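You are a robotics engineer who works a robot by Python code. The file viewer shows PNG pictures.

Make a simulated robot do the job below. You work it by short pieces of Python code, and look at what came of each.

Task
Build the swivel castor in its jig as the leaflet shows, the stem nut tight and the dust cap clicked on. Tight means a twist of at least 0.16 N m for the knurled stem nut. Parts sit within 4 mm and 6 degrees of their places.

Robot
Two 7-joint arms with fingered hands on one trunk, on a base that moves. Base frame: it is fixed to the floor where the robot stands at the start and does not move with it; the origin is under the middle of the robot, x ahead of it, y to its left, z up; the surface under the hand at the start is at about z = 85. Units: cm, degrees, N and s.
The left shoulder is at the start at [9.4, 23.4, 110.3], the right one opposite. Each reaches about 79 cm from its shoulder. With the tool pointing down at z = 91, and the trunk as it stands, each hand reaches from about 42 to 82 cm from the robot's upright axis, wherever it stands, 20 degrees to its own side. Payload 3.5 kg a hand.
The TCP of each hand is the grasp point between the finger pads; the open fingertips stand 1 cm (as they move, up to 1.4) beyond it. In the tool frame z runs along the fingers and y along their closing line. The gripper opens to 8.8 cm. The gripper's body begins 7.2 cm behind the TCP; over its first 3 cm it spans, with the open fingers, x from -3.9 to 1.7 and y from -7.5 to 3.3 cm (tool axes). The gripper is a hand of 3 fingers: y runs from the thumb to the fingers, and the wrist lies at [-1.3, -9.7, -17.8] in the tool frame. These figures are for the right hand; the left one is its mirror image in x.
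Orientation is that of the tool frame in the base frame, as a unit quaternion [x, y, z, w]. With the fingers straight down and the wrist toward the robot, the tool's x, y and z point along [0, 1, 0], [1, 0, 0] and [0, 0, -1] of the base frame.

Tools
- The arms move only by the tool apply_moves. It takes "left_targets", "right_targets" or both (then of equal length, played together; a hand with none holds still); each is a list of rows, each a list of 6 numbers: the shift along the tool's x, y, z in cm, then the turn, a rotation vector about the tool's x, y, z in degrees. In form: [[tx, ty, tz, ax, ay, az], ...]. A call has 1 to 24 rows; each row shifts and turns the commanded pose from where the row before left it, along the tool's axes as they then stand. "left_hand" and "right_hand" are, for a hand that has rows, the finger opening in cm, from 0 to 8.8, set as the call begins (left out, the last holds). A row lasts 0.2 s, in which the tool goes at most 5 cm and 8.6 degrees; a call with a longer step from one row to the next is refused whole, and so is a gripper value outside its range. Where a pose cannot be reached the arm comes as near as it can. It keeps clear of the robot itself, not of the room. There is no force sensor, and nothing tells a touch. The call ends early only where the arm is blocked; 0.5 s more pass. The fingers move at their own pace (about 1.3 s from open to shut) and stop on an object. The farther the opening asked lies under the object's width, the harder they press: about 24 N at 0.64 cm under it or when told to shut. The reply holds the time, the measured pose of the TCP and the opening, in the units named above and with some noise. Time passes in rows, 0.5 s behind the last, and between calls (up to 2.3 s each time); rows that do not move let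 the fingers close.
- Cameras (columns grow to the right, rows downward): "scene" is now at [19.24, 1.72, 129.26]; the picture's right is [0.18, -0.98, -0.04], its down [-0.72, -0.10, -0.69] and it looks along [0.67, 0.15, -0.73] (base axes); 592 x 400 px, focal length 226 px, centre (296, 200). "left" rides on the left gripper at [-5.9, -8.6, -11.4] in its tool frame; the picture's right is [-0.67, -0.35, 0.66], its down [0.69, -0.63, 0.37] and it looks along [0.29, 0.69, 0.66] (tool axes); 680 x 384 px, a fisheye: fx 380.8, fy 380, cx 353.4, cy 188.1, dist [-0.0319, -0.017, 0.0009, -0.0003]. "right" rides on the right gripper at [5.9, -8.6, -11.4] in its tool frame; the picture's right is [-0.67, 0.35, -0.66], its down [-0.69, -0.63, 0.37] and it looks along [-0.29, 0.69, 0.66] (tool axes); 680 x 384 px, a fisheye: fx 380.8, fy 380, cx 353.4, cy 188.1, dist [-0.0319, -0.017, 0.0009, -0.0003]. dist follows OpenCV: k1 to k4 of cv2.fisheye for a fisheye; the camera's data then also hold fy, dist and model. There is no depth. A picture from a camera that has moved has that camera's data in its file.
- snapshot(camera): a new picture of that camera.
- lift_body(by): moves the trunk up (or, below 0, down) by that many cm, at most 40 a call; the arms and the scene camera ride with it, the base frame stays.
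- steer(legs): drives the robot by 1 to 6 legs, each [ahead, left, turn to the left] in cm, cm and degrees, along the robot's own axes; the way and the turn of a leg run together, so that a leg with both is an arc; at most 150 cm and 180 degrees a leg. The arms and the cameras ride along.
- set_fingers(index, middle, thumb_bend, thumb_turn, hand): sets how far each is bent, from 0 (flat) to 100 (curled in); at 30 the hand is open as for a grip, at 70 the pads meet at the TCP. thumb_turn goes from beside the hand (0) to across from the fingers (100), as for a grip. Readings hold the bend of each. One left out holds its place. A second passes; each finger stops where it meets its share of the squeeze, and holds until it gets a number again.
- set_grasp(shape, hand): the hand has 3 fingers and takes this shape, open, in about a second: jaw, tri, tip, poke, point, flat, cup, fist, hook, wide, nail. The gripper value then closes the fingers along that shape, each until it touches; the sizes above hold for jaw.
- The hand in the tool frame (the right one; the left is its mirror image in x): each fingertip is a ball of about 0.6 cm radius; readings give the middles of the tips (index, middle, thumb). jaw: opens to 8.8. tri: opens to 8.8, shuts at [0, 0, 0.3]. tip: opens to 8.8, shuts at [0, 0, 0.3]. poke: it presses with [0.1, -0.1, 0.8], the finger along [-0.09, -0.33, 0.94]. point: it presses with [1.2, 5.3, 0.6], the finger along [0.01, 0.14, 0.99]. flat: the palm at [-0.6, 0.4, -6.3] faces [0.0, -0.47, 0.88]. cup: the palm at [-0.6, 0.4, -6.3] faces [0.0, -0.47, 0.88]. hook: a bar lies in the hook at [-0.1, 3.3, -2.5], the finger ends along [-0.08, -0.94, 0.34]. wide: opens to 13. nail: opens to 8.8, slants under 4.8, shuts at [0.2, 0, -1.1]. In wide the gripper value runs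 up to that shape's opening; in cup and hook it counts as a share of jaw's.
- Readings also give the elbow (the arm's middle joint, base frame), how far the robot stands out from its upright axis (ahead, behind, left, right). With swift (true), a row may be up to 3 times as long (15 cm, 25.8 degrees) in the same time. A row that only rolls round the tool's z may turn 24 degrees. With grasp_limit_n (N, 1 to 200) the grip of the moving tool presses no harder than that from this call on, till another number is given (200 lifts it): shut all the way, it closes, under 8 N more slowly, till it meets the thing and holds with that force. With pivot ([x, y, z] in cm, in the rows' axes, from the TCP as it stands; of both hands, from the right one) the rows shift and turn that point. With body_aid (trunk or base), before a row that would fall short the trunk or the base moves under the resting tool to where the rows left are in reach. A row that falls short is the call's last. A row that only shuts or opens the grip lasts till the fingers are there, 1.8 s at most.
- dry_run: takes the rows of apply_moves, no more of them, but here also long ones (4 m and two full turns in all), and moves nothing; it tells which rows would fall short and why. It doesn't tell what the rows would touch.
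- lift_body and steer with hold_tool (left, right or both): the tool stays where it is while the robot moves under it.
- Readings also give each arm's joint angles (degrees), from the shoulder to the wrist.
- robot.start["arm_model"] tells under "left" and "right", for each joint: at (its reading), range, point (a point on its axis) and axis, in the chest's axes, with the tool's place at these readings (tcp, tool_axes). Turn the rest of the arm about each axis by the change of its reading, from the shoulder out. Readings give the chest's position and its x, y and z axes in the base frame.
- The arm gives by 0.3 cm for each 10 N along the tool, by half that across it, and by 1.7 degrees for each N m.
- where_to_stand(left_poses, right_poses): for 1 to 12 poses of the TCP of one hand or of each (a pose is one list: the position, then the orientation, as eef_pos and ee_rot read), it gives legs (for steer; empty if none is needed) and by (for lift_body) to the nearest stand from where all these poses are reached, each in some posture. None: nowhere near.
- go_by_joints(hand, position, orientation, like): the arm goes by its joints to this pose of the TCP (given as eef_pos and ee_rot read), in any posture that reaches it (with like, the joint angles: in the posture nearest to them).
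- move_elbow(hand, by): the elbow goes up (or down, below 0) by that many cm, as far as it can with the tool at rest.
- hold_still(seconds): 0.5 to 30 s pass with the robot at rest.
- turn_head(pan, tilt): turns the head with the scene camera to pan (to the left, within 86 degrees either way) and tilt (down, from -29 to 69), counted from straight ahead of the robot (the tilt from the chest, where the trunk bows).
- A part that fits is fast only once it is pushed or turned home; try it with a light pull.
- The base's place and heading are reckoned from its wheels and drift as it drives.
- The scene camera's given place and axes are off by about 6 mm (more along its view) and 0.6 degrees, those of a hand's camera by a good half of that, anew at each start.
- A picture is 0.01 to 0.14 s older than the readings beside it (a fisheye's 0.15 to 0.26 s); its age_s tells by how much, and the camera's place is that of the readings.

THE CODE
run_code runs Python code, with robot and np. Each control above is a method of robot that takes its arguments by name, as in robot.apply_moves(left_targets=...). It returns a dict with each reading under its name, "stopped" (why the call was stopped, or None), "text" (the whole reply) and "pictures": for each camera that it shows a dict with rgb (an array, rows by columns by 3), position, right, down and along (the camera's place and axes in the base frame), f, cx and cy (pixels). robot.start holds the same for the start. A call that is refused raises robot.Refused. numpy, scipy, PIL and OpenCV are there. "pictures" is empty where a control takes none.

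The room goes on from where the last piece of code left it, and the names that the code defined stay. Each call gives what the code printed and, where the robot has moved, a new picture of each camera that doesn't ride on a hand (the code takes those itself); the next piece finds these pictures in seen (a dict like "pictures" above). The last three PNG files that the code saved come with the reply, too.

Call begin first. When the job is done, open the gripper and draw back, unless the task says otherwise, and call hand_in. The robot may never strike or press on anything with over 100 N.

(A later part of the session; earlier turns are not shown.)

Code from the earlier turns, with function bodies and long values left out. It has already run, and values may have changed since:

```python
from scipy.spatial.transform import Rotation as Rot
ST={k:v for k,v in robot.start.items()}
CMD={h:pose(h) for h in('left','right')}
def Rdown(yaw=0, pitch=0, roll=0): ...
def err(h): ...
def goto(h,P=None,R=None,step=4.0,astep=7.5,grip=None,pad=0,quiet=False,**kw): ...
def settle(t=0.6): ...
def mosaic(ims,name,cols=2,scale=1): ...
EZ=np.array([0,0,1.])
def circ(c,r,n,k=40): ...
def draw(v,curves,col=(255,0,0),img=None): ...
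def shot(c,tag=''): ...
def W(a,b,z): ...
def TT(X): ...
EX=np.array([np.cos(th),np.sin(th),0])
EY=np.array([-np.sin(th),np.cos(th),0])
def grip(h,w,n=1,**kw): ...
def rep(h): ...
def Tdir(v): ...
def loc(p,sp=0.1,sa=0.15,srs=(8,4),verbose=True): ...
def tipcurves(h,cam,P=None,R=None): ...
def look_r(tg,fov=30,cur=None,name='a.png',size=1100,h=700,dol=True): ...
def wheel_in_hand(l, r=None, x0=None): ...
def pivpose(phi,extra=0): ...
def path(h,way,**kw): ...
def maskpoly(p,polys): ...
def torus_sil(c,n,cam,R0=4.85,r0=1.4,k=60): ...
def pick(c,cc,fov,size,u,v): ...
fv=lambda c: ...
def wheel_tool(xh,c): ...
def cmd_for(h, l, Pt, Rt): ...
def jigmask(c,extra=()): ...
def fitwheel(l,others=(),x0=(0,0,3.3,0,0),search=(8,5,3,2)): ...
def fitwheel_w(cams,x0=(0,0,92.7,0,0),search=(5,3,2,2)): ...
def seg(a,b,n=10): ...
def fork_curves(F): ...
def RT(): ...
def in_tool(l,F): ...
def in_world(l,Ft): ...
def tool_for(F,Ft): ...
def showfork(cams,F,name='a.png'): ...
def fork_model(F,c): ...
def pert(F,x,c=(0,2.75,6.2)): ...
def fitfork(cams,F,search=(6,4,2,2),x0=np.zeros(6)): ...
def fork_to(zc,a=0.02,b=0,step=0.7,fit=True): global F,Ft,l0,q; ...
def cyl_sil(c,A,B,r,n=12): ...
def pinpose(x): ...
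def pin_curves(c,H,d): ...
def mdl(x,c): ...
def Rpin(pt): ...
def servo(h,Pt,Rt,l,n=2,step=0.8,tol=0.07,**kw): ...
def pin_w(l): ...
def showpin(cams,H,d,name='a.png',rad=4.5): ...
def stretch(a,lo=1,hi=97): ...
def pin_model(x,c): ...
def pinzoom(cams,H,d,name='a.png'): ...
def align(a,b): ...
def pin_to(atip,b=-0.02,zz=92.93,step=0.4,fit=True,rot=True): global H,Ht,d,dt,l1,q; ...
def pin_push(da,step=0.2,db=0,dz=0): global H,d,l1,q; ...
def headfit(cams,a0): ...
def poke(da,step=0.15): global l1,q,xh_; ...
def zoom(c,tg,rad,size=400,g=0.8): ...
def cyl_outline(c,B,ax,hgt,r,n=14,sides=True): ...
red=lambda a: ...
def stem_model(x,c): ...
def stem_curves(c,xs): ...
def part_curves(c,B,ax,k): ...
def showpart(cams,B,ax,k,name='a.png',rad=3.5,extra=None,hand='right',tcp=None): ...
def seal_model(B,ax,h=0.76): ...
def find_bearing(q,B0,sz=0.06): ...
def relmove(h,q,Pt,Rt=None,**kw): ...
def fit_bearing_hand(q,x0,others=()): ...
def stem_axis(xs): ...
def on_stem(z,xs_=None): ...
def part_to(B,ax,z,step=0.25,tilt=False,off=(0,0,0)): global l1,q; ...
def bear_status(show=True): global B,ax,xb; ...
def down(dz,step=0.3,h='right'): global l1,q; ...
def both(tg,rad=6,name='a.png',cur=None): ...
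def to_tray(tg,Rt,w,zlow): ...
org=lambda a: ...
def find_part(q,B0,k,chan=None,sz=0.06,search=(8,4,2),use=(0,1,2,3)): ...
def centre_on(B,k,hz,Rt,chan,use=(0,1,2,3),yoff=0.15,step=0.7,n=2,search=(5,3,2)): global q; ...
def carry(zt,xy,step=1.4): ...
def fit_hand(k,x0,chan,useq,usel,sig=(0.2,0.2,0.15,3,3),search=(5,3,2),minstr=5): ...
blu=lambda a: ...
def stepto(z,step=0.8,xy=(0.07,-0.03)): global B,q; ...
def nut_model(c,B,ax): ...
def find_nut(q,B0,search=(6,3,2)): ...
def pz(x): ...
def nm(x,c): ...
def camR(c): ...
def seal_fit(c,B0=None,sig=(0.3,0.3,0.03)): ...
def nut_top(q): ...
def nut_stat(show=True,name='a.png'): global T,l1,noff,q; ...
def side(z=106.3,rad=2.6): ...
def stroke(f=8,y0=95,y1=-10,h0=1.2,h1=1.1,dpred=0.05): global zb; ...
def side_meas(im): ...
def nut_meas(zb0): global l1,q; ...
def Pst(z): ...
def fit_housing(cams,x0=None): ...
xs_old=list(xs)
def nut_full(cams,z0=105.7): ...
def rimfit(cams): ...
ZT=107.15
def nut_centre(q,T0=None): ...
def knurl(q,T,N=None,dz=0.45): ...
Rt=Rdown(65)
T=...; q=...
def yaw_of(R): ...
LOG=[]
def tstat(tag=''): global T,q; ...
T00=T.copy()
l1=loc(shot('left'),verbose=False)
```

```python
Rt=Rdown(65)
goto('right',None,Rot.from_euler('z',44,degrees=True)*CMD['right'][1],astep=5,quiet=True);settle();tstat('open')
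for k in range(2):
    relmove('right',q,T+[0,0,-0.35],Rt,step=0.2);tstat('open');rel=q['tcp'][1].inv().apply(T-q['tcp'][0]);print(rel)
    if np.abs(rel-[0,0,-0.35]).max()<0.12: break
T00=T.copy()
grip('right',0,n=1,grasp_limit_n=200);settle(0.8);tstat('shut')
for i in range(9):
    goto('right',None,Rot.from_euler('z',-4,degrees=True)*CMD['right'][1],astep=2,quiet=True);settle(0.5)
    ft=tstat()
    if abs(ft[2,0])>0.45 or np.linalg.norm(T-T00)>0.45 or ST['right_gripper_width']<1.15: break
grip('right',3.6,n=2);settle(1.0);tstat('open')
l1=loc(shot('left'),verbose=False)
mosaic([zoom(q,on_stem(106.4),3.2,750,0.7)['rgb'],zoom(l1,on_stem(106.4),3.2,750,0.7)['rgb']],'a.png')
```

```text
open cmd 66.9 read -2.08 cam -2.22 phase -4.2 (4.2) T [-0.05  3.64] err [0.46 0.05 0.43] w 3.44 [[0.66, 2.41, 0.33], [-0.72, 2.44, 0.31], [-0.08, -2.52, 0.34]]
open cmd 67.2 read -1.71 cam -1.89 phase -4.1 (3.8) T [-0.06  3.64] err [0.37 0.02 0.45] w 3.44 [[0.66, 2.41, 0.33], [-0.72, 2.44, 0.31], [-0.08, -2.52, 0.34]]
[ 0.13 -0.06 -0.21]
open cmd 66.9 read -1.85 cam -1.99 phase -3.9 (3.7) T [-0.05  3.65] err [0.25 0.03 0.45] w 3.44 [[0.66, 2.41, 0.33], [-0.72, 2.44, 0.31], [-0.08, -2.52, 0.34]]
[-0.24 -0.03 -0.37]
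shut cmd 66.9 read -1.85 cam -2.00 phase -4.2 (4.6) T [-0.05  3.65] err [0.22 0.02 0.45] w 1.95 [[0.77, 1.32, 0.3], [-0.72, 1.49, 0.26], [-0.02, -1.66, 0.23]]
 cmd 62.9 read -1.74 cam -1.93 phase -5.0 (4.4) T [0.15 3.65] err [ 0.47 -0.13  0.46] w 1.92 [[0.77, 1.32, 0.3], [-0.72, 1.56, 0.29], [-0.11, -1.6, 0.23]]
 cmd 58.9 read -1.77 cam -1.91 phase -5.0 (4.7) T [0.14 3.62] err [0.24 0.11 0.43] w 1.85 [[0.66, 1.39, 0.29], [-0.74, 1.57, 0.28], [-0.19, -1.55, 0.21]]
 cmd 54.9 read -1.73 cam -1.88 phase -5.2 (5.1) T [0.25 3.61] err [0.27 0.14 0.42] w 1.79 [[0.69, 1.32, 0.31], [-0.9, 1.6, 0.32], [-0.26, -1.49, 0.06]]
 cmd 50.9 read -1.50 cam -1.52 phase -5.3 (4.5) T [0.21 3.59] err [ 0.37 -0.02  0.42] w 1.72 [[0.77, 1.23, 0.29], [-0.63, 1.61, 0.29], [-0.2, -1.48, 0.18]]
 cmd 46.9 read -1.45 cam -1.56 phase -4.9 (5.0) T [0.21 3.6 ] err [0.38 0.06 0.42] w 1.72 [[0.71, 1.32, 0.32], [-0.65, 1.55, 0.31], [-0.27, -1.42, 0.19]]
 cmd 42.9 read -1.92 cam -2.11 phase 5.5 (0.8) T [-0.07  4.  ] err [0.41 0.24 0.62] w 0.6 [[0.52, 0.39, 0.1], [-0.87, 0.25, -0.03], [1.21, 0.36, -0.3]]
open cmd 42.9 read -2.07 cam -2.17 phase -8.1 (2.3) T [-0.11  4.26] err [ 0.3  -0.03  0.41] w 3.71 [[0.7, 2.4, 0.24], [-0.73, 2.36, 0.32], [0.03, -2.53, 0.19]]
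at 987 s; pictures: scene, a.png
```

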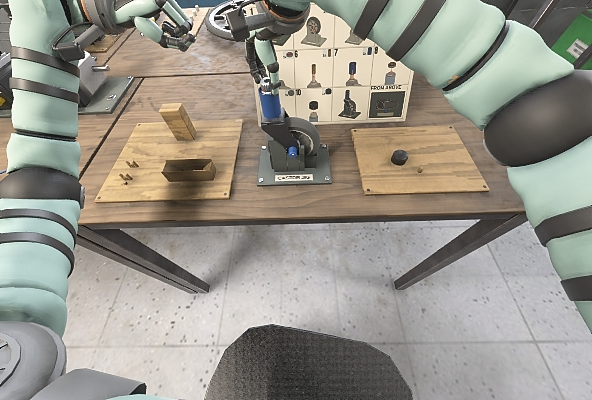

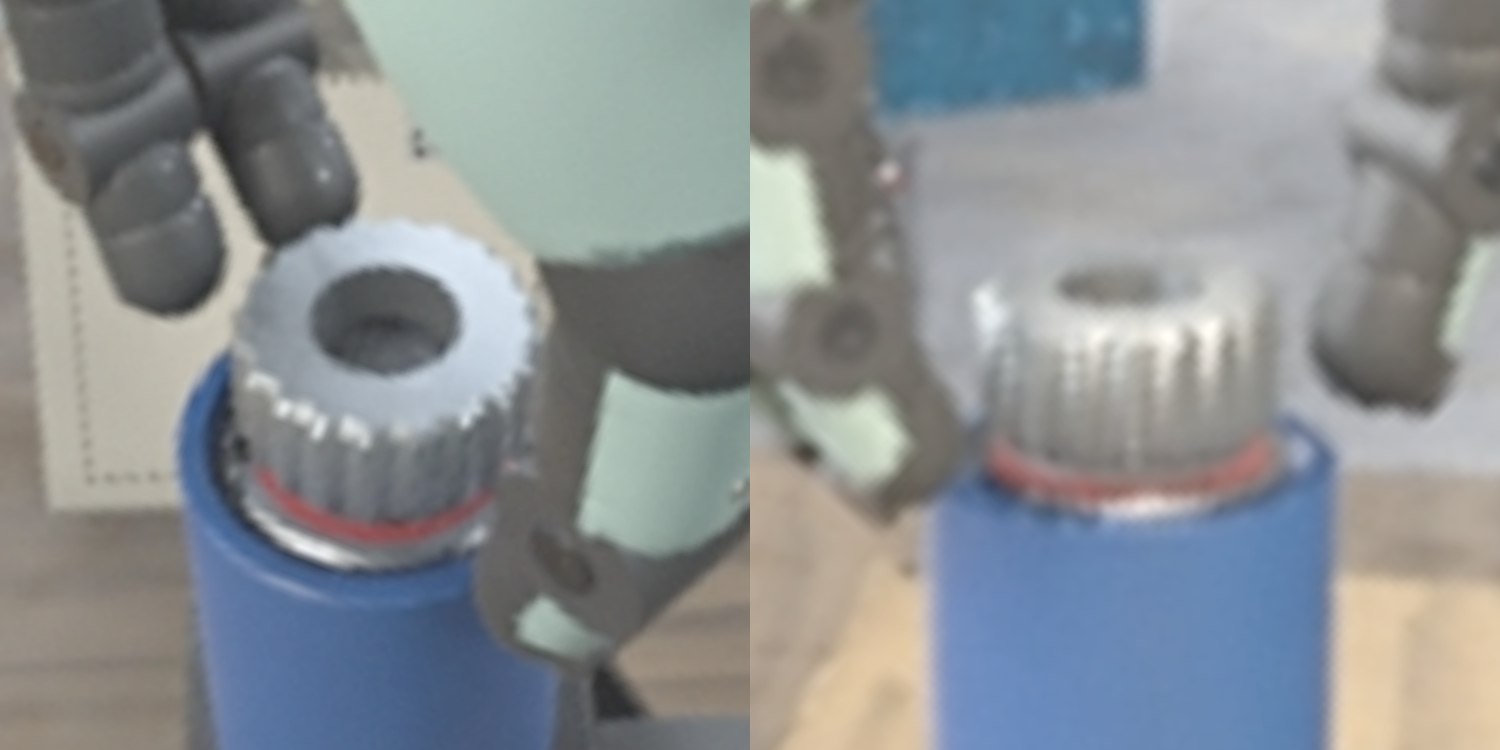

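```python
T=on_stem(ZT);tstat('open')
goto('right',CMD['right'][0]+[0,0,4],step=0.8,quiet=True);settle()
q=loc(shot('right'),verbose=False);l1=loc(shot('left'),verbose=False)
xh,m=fit_housing([q,l1])
Bc=W(-0.33,-25.84,85.97);Rc=Rdown(15)
goto('right',W(0,-12,111),Rdown(30),step=3,quiet=True)
grip('right',5.0,n=3,grasp_limit_n=8)
goto('right',np.r_[Bc[:2],100],Rc,step=3,quiet=True);goto('right',np.r_[Bc[:2],91.5],Rc,step=2);settle()
q=shot('right')
B=find_part(q,Bc,'cap',None)
mosaic(showpart([q],B,EZ,'cap',name=None,rad=3.5)+[zoom(q,B+[0,0,0.9],3.5,750,0.55)['rgb']],'a.png')
```

```text
open cmd 42.9 read -2.07 cam -2.17 phase -3.7 (3.9) T [-0.08  3.63] err [ 0.3  -0.03  0.41] w 3.71 [[0.7, 2.4, 0.24], [-0.73, 2.36, 0.32], [0.03, -2.53, 0.19]]
fit [-0.1   3.61  0.6   0.67] n 60 med 0.28
right at [ 55.84 -14.96  91.71] err [-0.63 -0.04  0.21] [-0.23 -0.11 -1.76] w 4.89
fit [-0.03 -0.12  0.01] n 43 med 0.18
cap [ -0.36 -25.96  85.98] rel [-0.18  0.58  5.77]
at 996 s; pictures: scene, a.png
```

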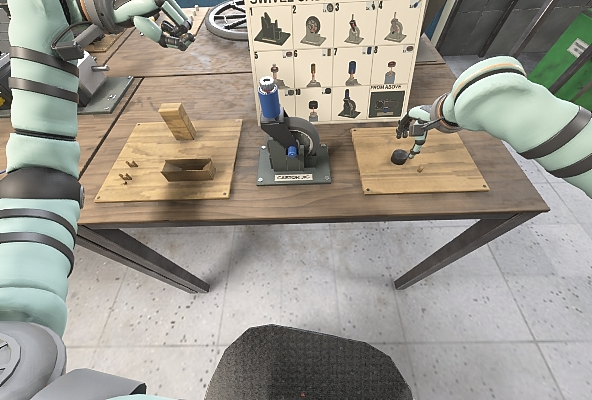

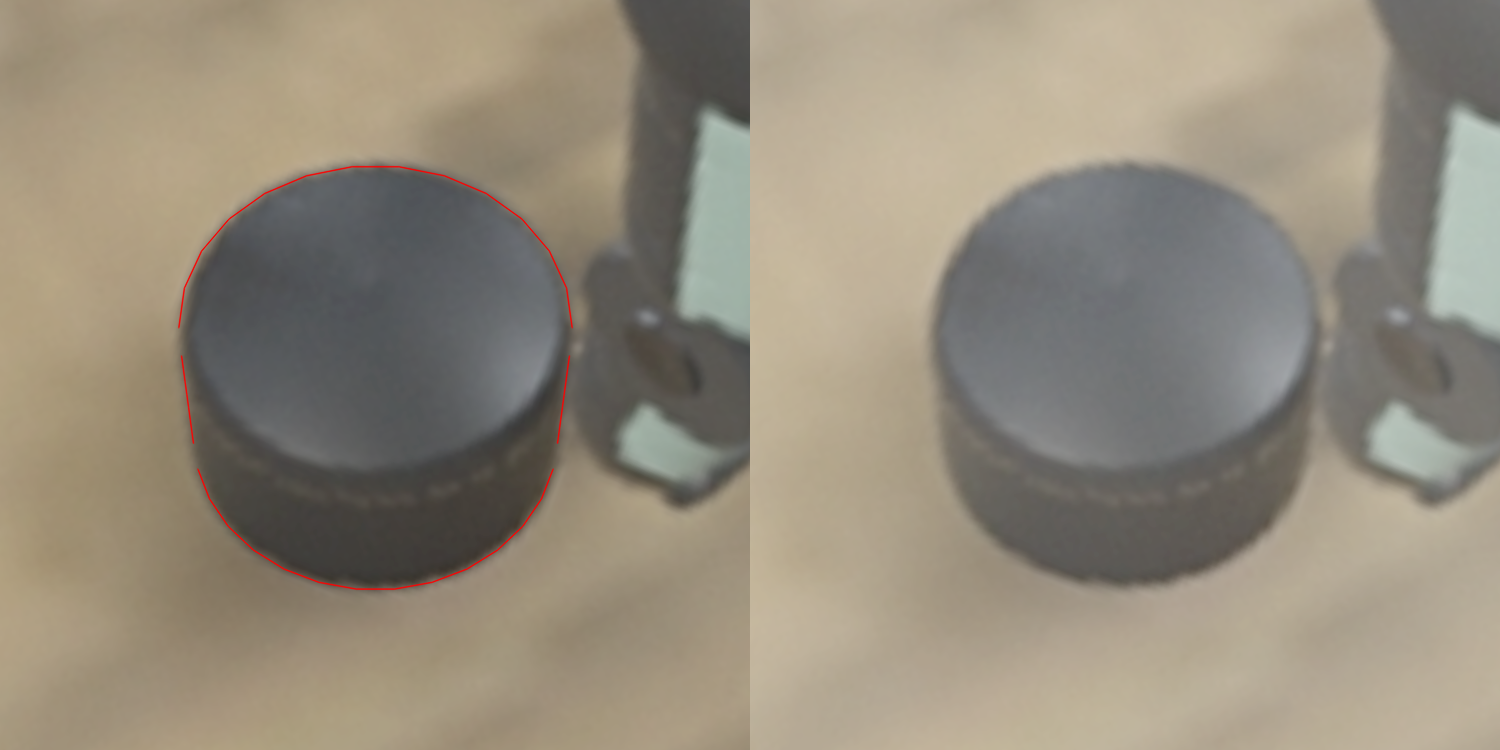

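```python
B=centre_on(B,'cap',3.0,Rc,None,yoff=0.05,step=1.0,n=1)
B=centre_on(B,'cap',1.35,Rc,None,use=(0,1,2,3),yoff=0.05,step=0.5,n=2);rep('right')
im0=showpart([q],B,EZ,'cap',name=None,rad=4,tcp=q['tcp'])
mosaic(im0,'a.png')
```

```text
fit [-0.02  0.09 -0.03] n 42 med 0.3
cap [ -0.38 -25.87  85.95] rel [0.08 0.12 3.15]
fit [ 0.16 -0.18 -0.11] n 38 med 0.39
cap [ -0.22 -26.05  85.84] rel [-0.02  0.09  1.56]
fit [-0.1   0.16  0.11] n 38 med 0.28
cap [ -0.32 -25.88  85.95] rel [0.06 0.07 1.18]
right T [ -0.38 -25.95  87.13] err [-0.7 -0.   0.4] [ 0.01  0.16 -1.9 ] w 4.89 [[0.75, 2.96, 0.27], [-0.66, 3.14, 0.34], [0.0, -3.08, 0.3]]
at 1001 s; pictures: scene, a.png
```

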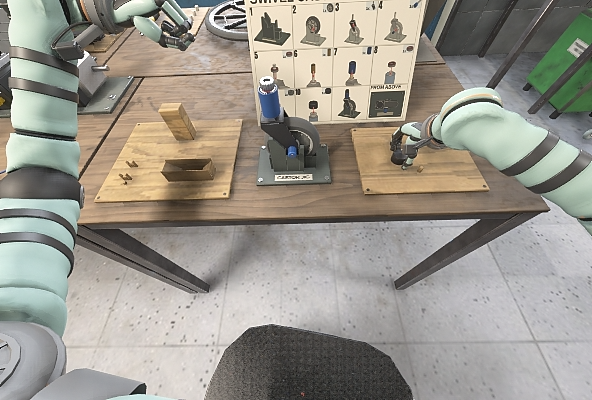

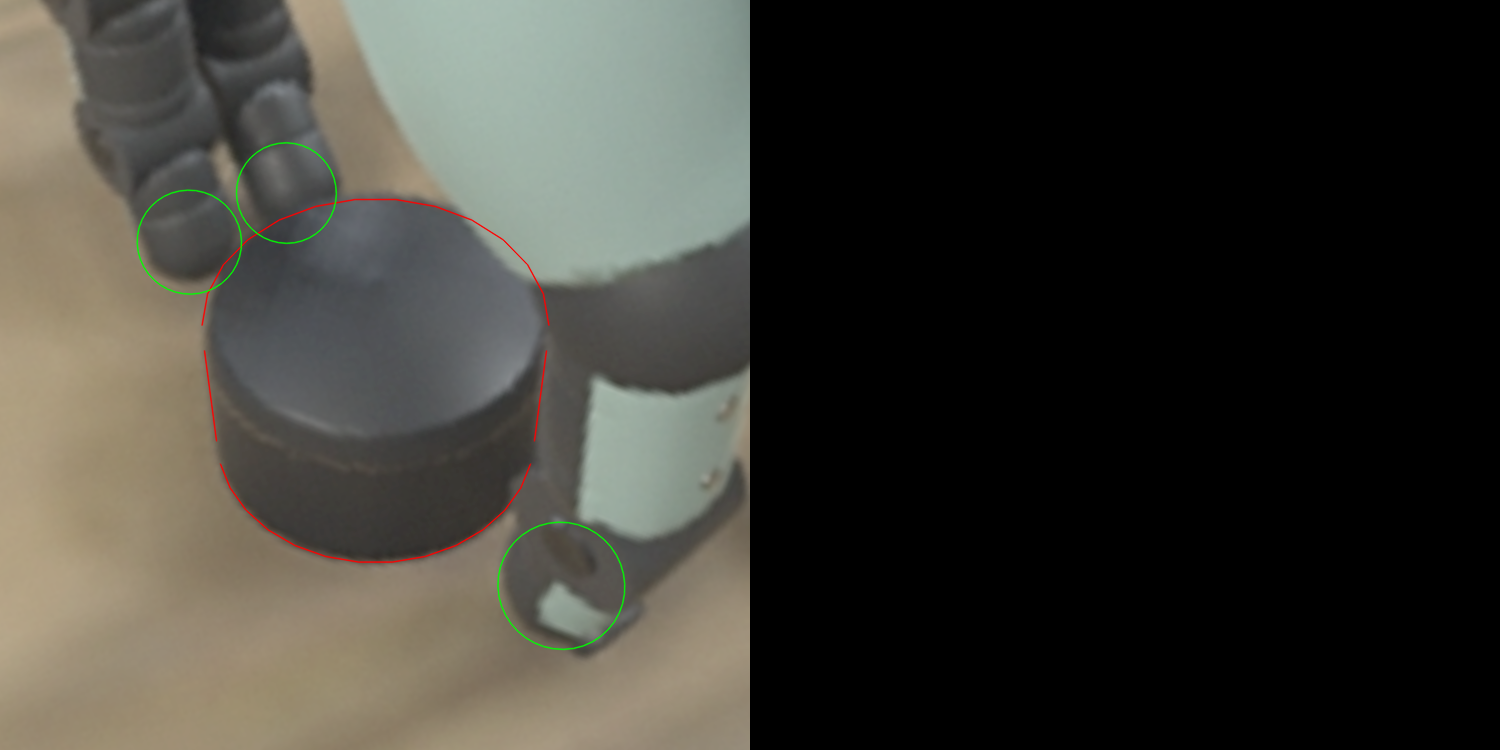

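```python
goto('right',CMD['right'][0]+[0,0,0.12],quiet=True)
grip('right',0,n=1,grasp_limit_n=8);settle(1.0);rep('right')
goto('right',CMD['right'][0]+[0,0,1.5],step=0.5,quiet=True);settle(1.5);rep('right')
xs=list(xh)
if ST['right_gripper_width']>2.6:
    Rs=Rdown(40)
    path('right',[(W(0,-23,95),Rc),(W(0,-10,110.3),Rdown(36)),(on_stem(110.3)-0.3*EX,Rs)],step=1.3,astep=3);settle();rep('right')
    q=loc(shot('right'),verbose=False);l1=loc(shot('left'),verbose=False)
    xc,B,ax=fit_hand('cap',[0,0.05,1.2,0,0],None,(0,1,2,3),(1,2,3),search=(6,4,2))
```

```text
right T [ -0.35 -25.99  87.27] err [-0.66 -0.04  0.42] [ 0.01  0.16 -1.74] w 3.02 [[0.71, 2.15, 0.25], [-0.7, 2.0, 0.32], [-0.13, -2.18, 0.14]]
right T [ -0.5  -25.94  88.87] err [-0.82  0.01  0.52] [ 0.01  0.16 -1.9 ] w 3.02 [[0.71, 2.15, 0.25], [-0.7, 2.0, 0.32], [0.0, -2.27, 0.18]]
right T [  0.07   3.76 110.9 ] err [0.37 0.03 0.6 ] [-0.04 -0.25 -2.05] w 3.03 [[0.71, 2.15, 0.25], [-0.75, 1.99, 0.32], [0.0, -2.27, 0.18]]
fit [ 0.02  0.14  1.45  0.65 -1.32] n 51 med 0.25
cap bottom [  0.19   3.79 109.53] tilt [-0.51  1.61] off [0.2  0.07]
at 1014 s; pictures: scene, a.png
```

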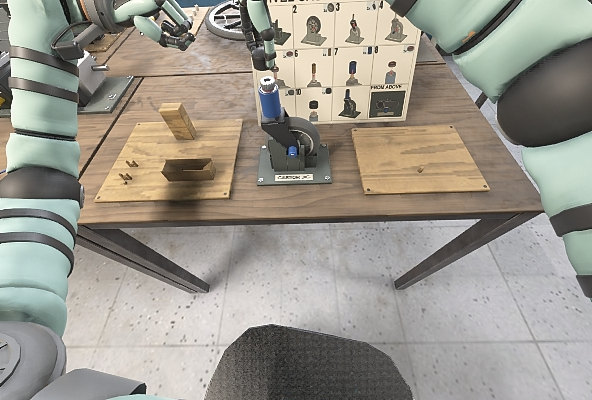

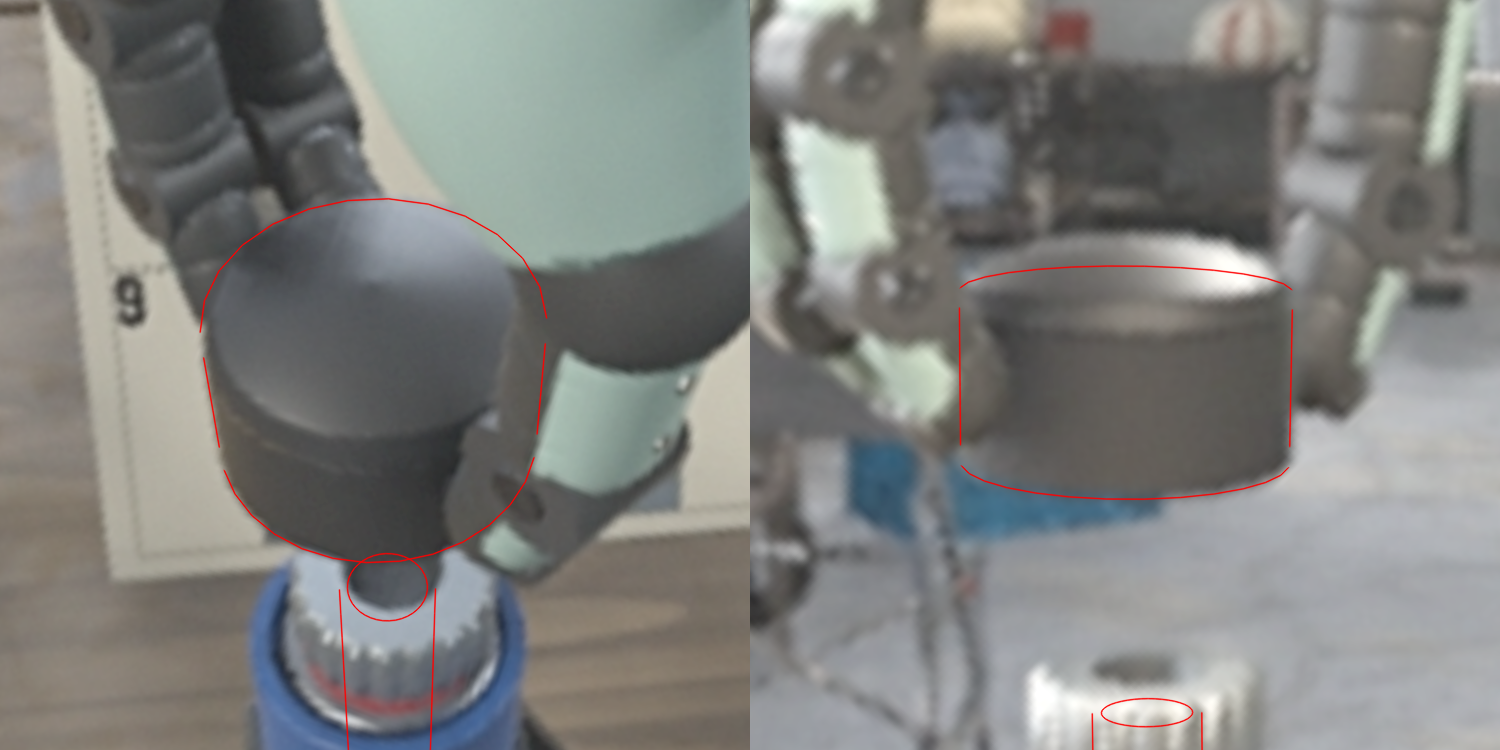

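```python
part_to(B,ax,108.0,step=0.4)
xc,B,ax=fit_hand('cap',xc,None,(0,1,2,3),(1,2,3))
part_to(B,ax,107.4,step=0.2)
xc,B,ax=fit_hand('cap',xc,None,(0,1,2,3),(1,2,3))
```

```text
right T [ -0.14   3.72 109.29] err [0.38 0.08 0.52] [-0.12  0.23 -2.05] w 2.76 [[0.69, 1.97, 0.28], [-0.72, 1.98, 0.37], [-0.1, -2.27, 0.29]]
fit [-0.1   0.07  1.22 -0.78  0.11] n 56 med 0.35
cap bottom [ -0.07   3.74 107.99] tilt [-0.46 -0.29] off [-0.04  0.04]
right T [ -0.     3.67 108.67] err [0.48 0.07 0.49] [-0.12  0.23 -2.05] w 2.76 [[0.69, 1.97, 0.28], [-0.72, 1.98, 0.37], [0.02, -2.28, 0.27]]
fit [ 0.    0.06  1.29 -2.88 -0.52] n 58 med 0.29
cap bottom [  0.04   3.71 107.29] tilt [-2.66 -0.7 ] off [0.07 0.02]
at 1018 s; pictures: scene, a.png
```

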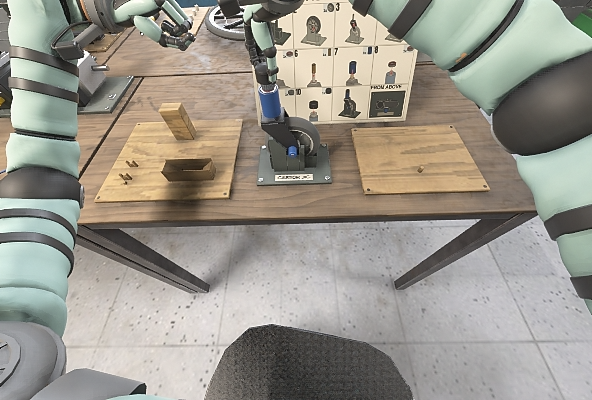

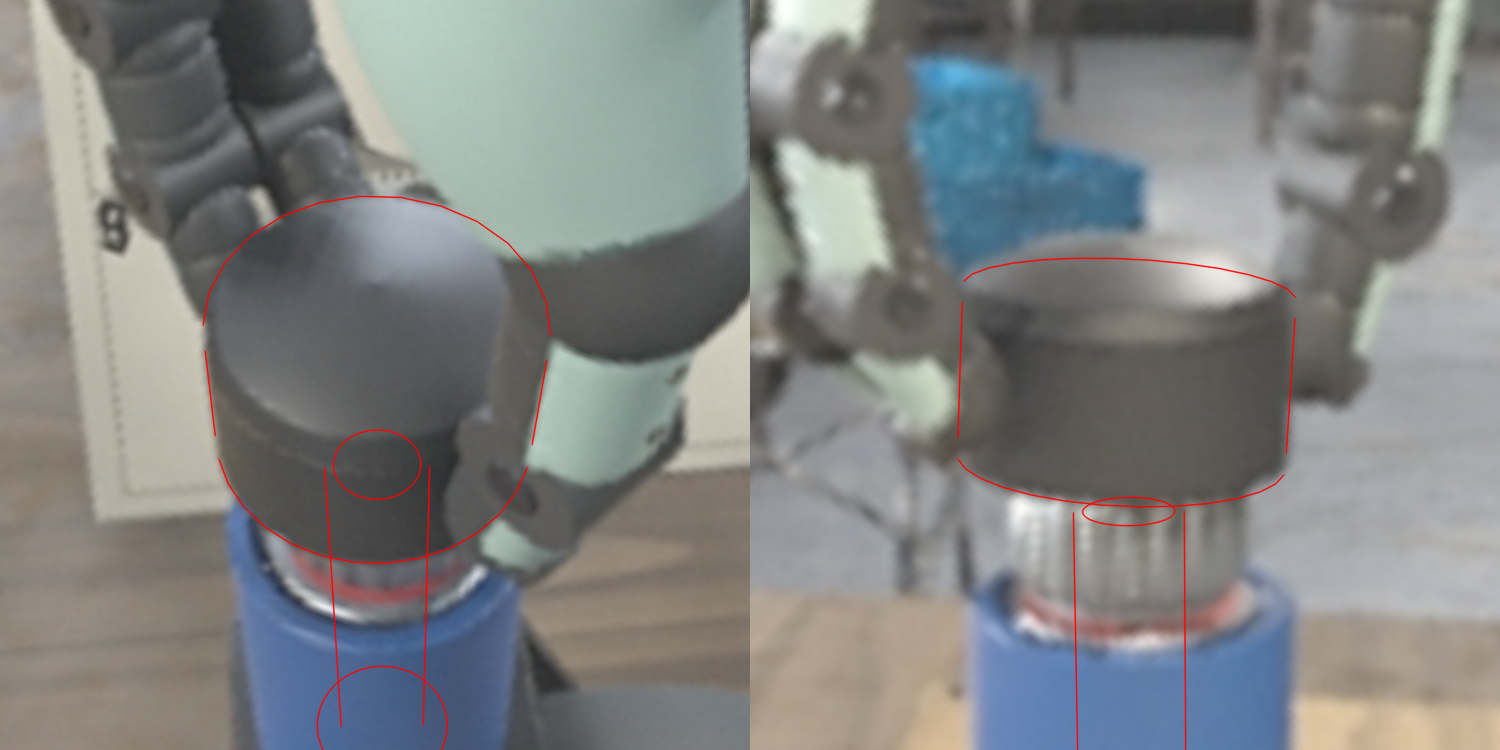

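```python
goto('right',CMD['right'][0]-0.06*EX-0.03*EY,quiet=True)
for dz in (0.5,0.4,0.3,0.25,0.2):
    down(dz,0.15)
    xc,B,ax=fit_hand('cap',np.r_[xc[:3],0,0],None,(0,1,2,3),(1,2,3),sig=(0.15,0.15,0.15,1.5,1.5))
    if err('right')[0][2]>0.72: break
```

```text
right T [ -0.3    3.62 108.2 ] err [0.25 0.06 0.52] [-0.12  0.23 -2.05] w 2.76 [[0.69, 1.97, 0.28], [-0.72, 1.98, 0.37], [0.02, -2.28, 0.27]]
true [ -0.28   3.64 108.25]
fit [-0.09  0.15  1.37 -2.34  0.11] n 56 med 0.48
cap bottom [ -0.1    3.62 106.88] tilt [-1.92 -0.95] off [-0.07 -0.07]
right T [ -0.17   3.55 107.77] err [ 0.38 -0.01  0.49] [-0.12  0.23 -2.05] w 2.76 [[0.69, 1.97, 0.28], [-0.72, 1.98, 0.37], [0.02, -2.28, 0.27]]
true [ -0.1    3.6  107.73]
fit [-0.03  0.12  1.27 -2.59  0.  ] n 50 med 0.45
cap bottom [  0.01   3.62 106.46] tilt [-2.15 -1.08] off [ 0.05 -0.07]
right T [ -0.13   3.55 107.58] err [ 0.42 -0.    0.6 ] [-0.12  0.23 -2.05] w 2.76 [[0.69, 1.97, 0.28], [-0.72, 1.98, 0.37], [0.02, -2.28, 0.27]]
true [ -0.16   3.51 107.52]
fit [ 0.03  0.12  1.39 -3.77  0.25] n 52 med 0.57
cap bottom [ -0.07   3.59 106.13] tilt [-3.07 -1.76] off [-0.03 -0.09]
right T [ -0.26   3.51 107.21] err [ 0.3  -0.04  0.48] [-0.12  0.23 -2.05] w 3.04 [[0.72, 2.08, 0.26], [-0.81, 1.98, 0.31], [-0.03, -2.28, 0.24]]
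true [ -0.21   3.52 107.16]
fit [ 0.01  0.16  1.46 -1.05  0.55] n 44 med 0.45
cap bottom [ -0.08   3.6  105.7 ] tilt [-0.57 -0.8 ] off [-0.03 -0.08]
right T [ -0.19   3.42 107.07] err [ 0.37 -0.13  0.54] [-0.12  0.23 -2.05] w 3.05 [[0.75, 1.95, 0.3], [-0.81, 1.98, 0.31], [-0.03, -2.28, 0.24]]
true [ -0.06   3.32 106.99]
fit [ 0.17  0.11  1.27 -0.69 -2.44] n 48 med 0.34
cap bottom [ -0.04   3.52 105.72] tilt [-1.71  2.03] off [ 0.01 -0.16]
at 1026 s; pictures: scene, a.png
```

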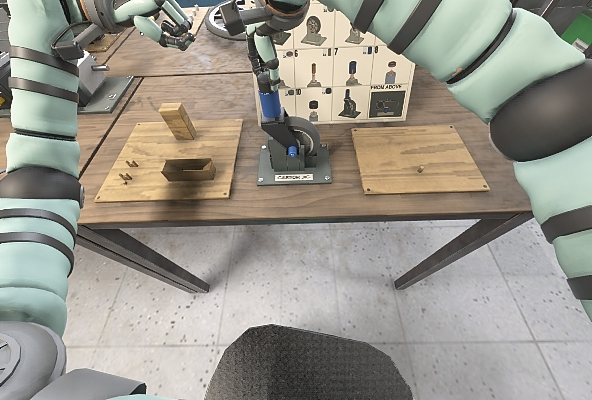

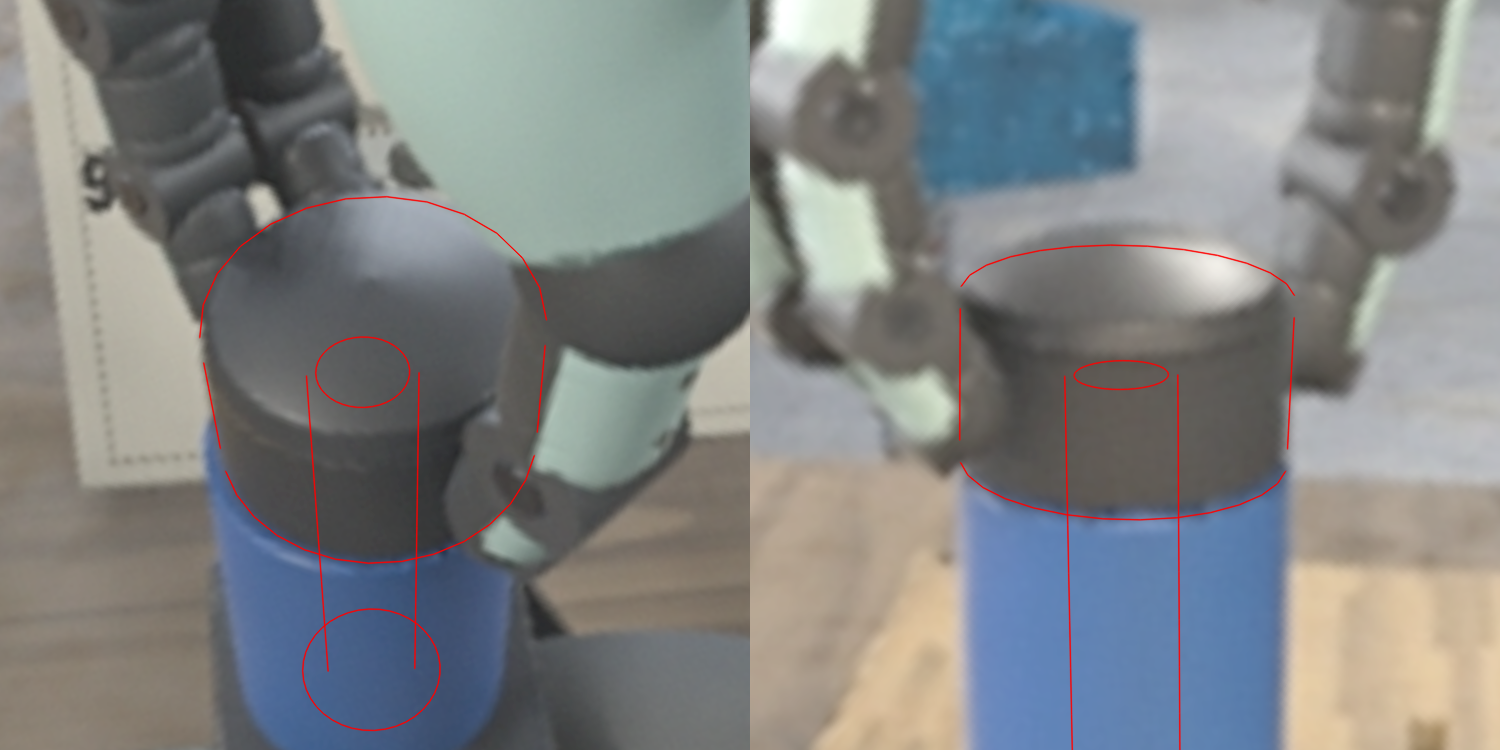

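```python
def capviews(rad=2.6): return [zoom(q,on_stem(106.0),rad,750,0.6)['rgb'],zoom(l1,on_stem(106.2),rad,750,0.6)['rgb']]
ims=capviews()
goto('right',CMD['right'][0]+0.13*EY,quiet=True)
down(0.3,0.1)
ims+=capviews();mosaic(ims,'a.png')
```

```text
right T [ -0.1    3.6  106.93] err [ 0.46 -0.08  0.7 ] [-0.12  0.23 -2.05] w 3.08 [[0.73, 2.07, 0.37], [-0.81, 1.98, 0.31], [-0.03, -2.28, 0.24]]
true [ -0.05   3.55 106.99]
at 1028 s; pictures: scene, a.png
```

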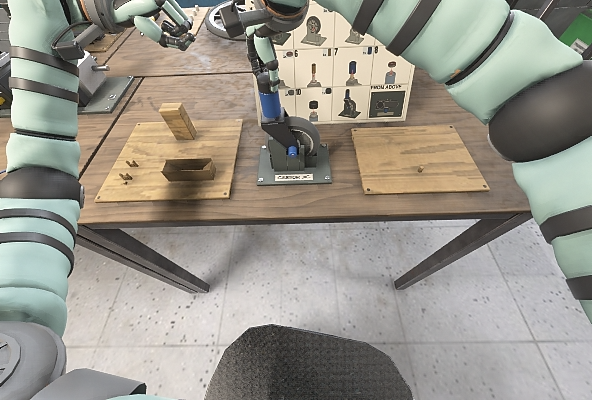

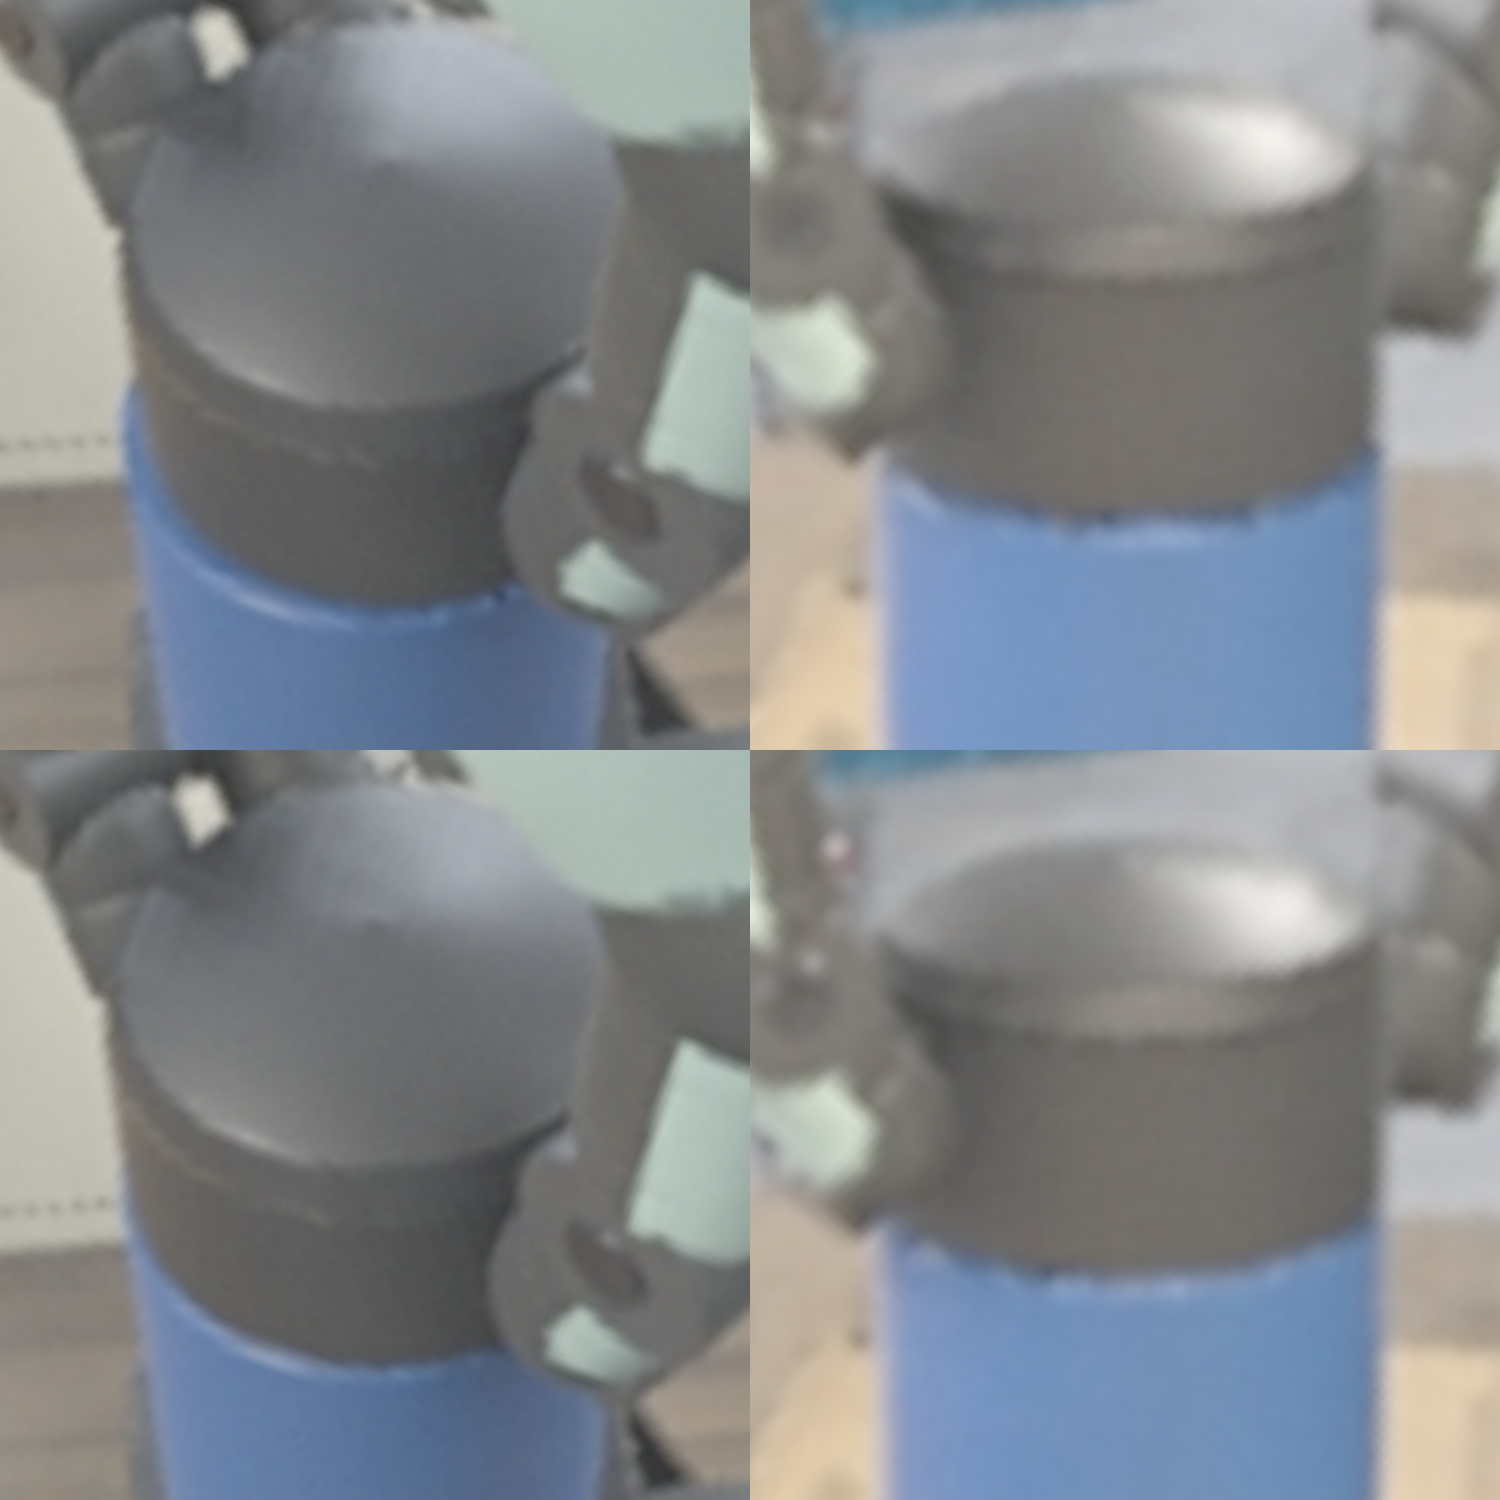

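```python
grip('right',0,n=2,grasp_limit_n=18);settle(0.5);rep('right')
ims=[]
for i in range(2):
    down(0.25,0.1);ims+=capviews()
mosaic(ims,'a.png')
```

```text
right T [ -0.1    3.61 106.94] err [ 0.46 -0.07  0.71] [-0.12  0.23 -2.05] w 2.76 [[0.68, 2.03, 0.26], [-0.81, 1.89, 0.32], [-0.06, -2.21, 0.17]]
right T [ -0.13   3.68 106.93] err [0.43 0.01 0.95] [-0.09  0.07 -2.05] w 2.73 [[0.68, 2.03, 0.26], [-0.81, 1.89, 0.32], [-0.06, -2.21, 0.17]]
true [ -0.08   3.64 106.82]
right T [ -0.14   3.66 106.88] err [ 0.43 -0.    1.15] [ 0.19 -0.13 -1.95] w 2.74 [[0.68, 2.03, 0.26], [-0.81, 1.89, 0.32], [0.02, -2.16, 0.29]]
true [ -0.2    3.69 106.86]
at 1032 s; pictures: scene, a.png
```

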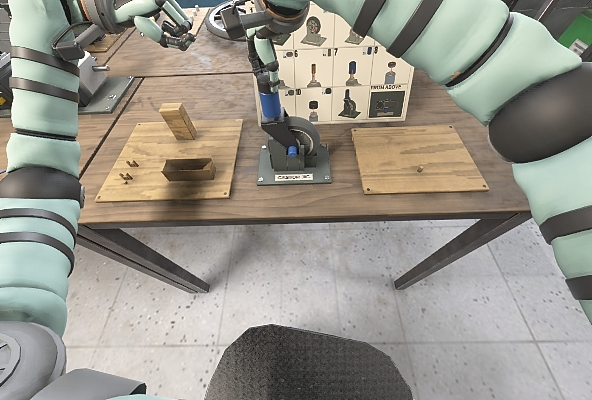

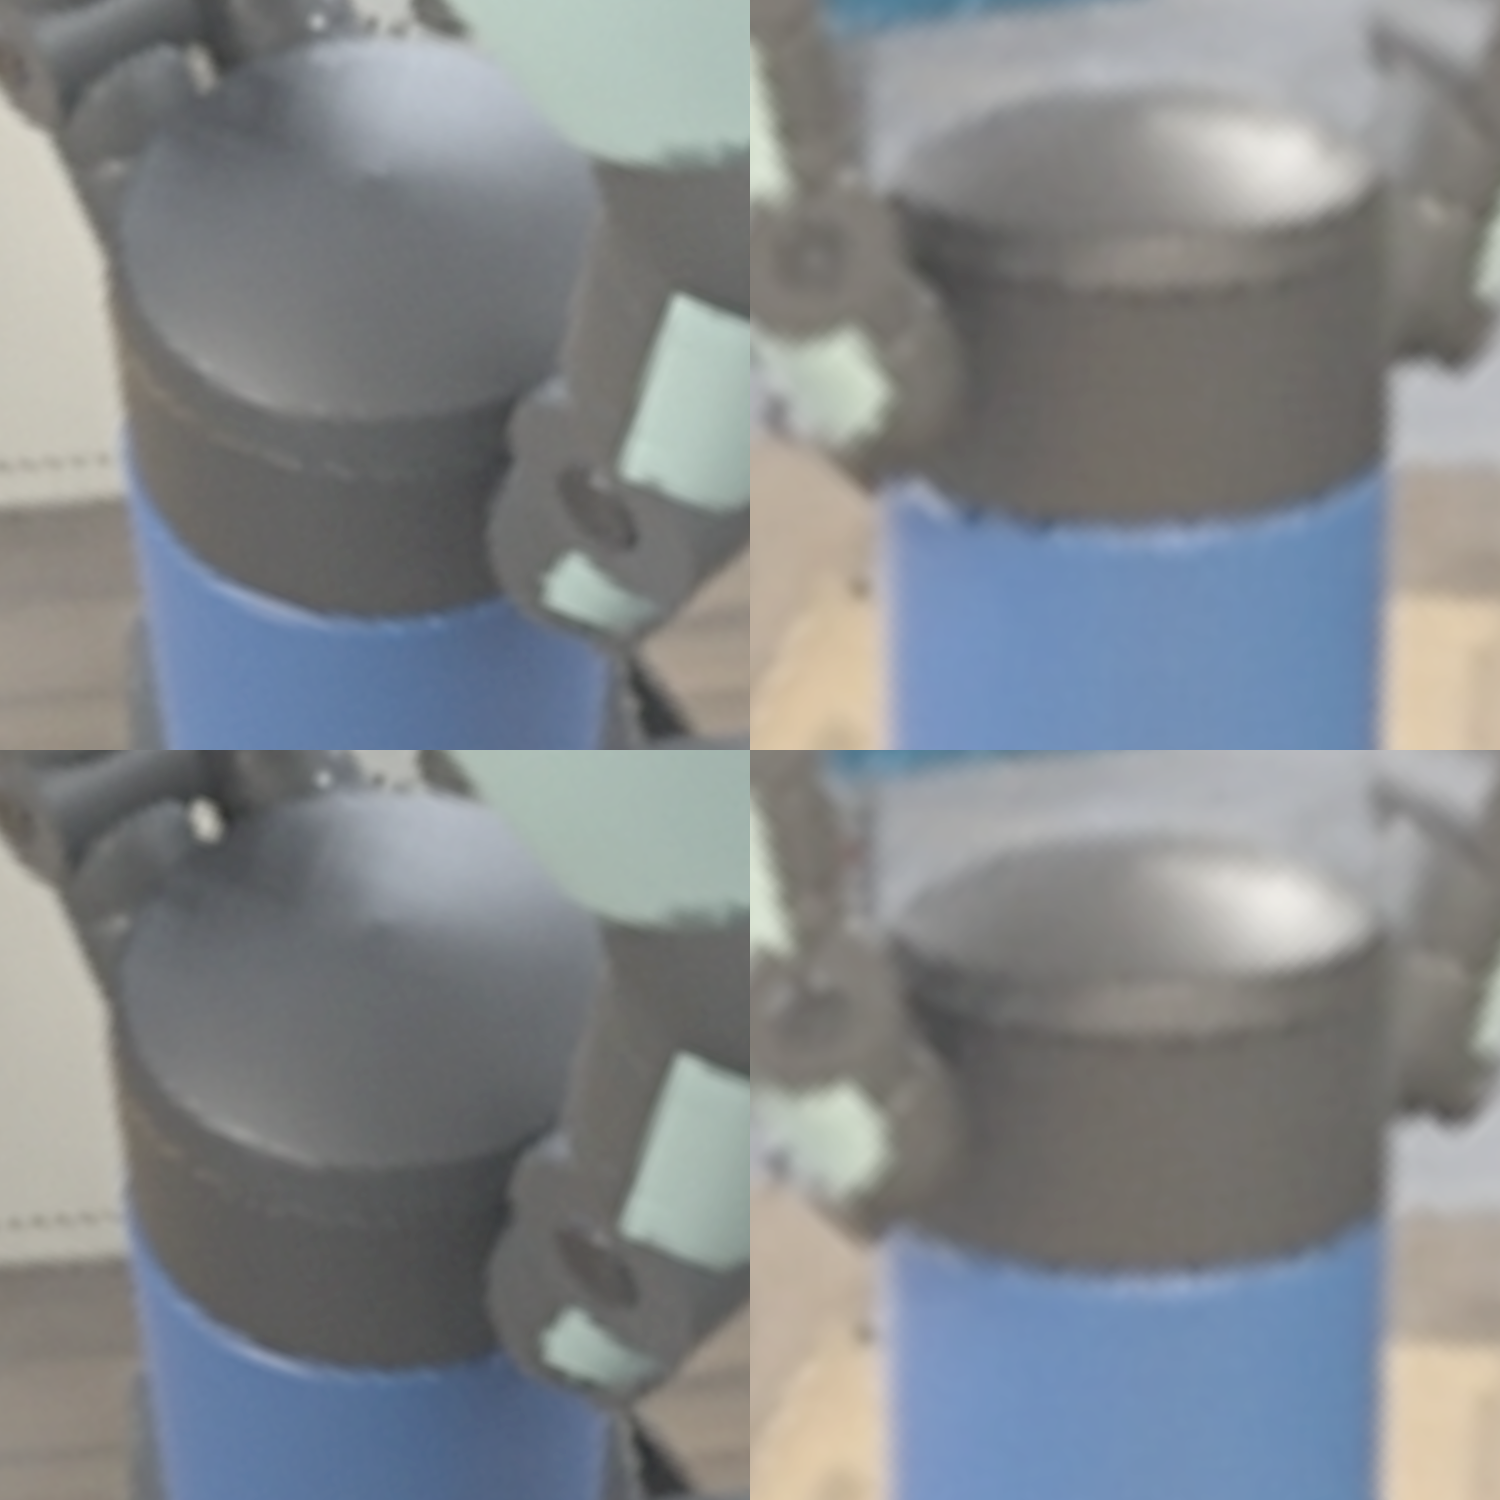

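```python
down(-0.65,0.15);ims=capviews()
grip('right',0,n=3,grasp_limit_n=1.5);settle(1.0);rep('right')
down(-0.5,0.1);ims+=capviews()
mosaic(ims,'a.png')
```

```text
right T [ -0.2    3.55 107.03] err [ 0.36 -0.12  0.65] [-0.16 -0.03 -2.05] w 2.68 [[0.83, 2.01, 0.36], [-0.81, 1.9, 0.28], [0.02, -2.16, 0.29]]
true [ -0.22   3.53 107.02]
right T [ -0.23   3.72 107.06] err [0.33 0.05 0.68] [-0.16 -0.03 -2.05] w 2.91 [[0.7, 2.09, 0.42], [-0.79, 2.0, 0.43], [-0.05, -2.32, 0.36]]
right T [ -0.27   3.76 107.38] err [0.28 0.08 0.5 ] [-0.16 -0.03 -2.05] w 2.84 [[0.7, 2.09, 0.42], [-0.79, 2.0, 0.43], [-0.02, -2.43, 0.32]]
true [ -0.3    3.7  107.31]
at 1037 s; pictures: scene, a.png
```

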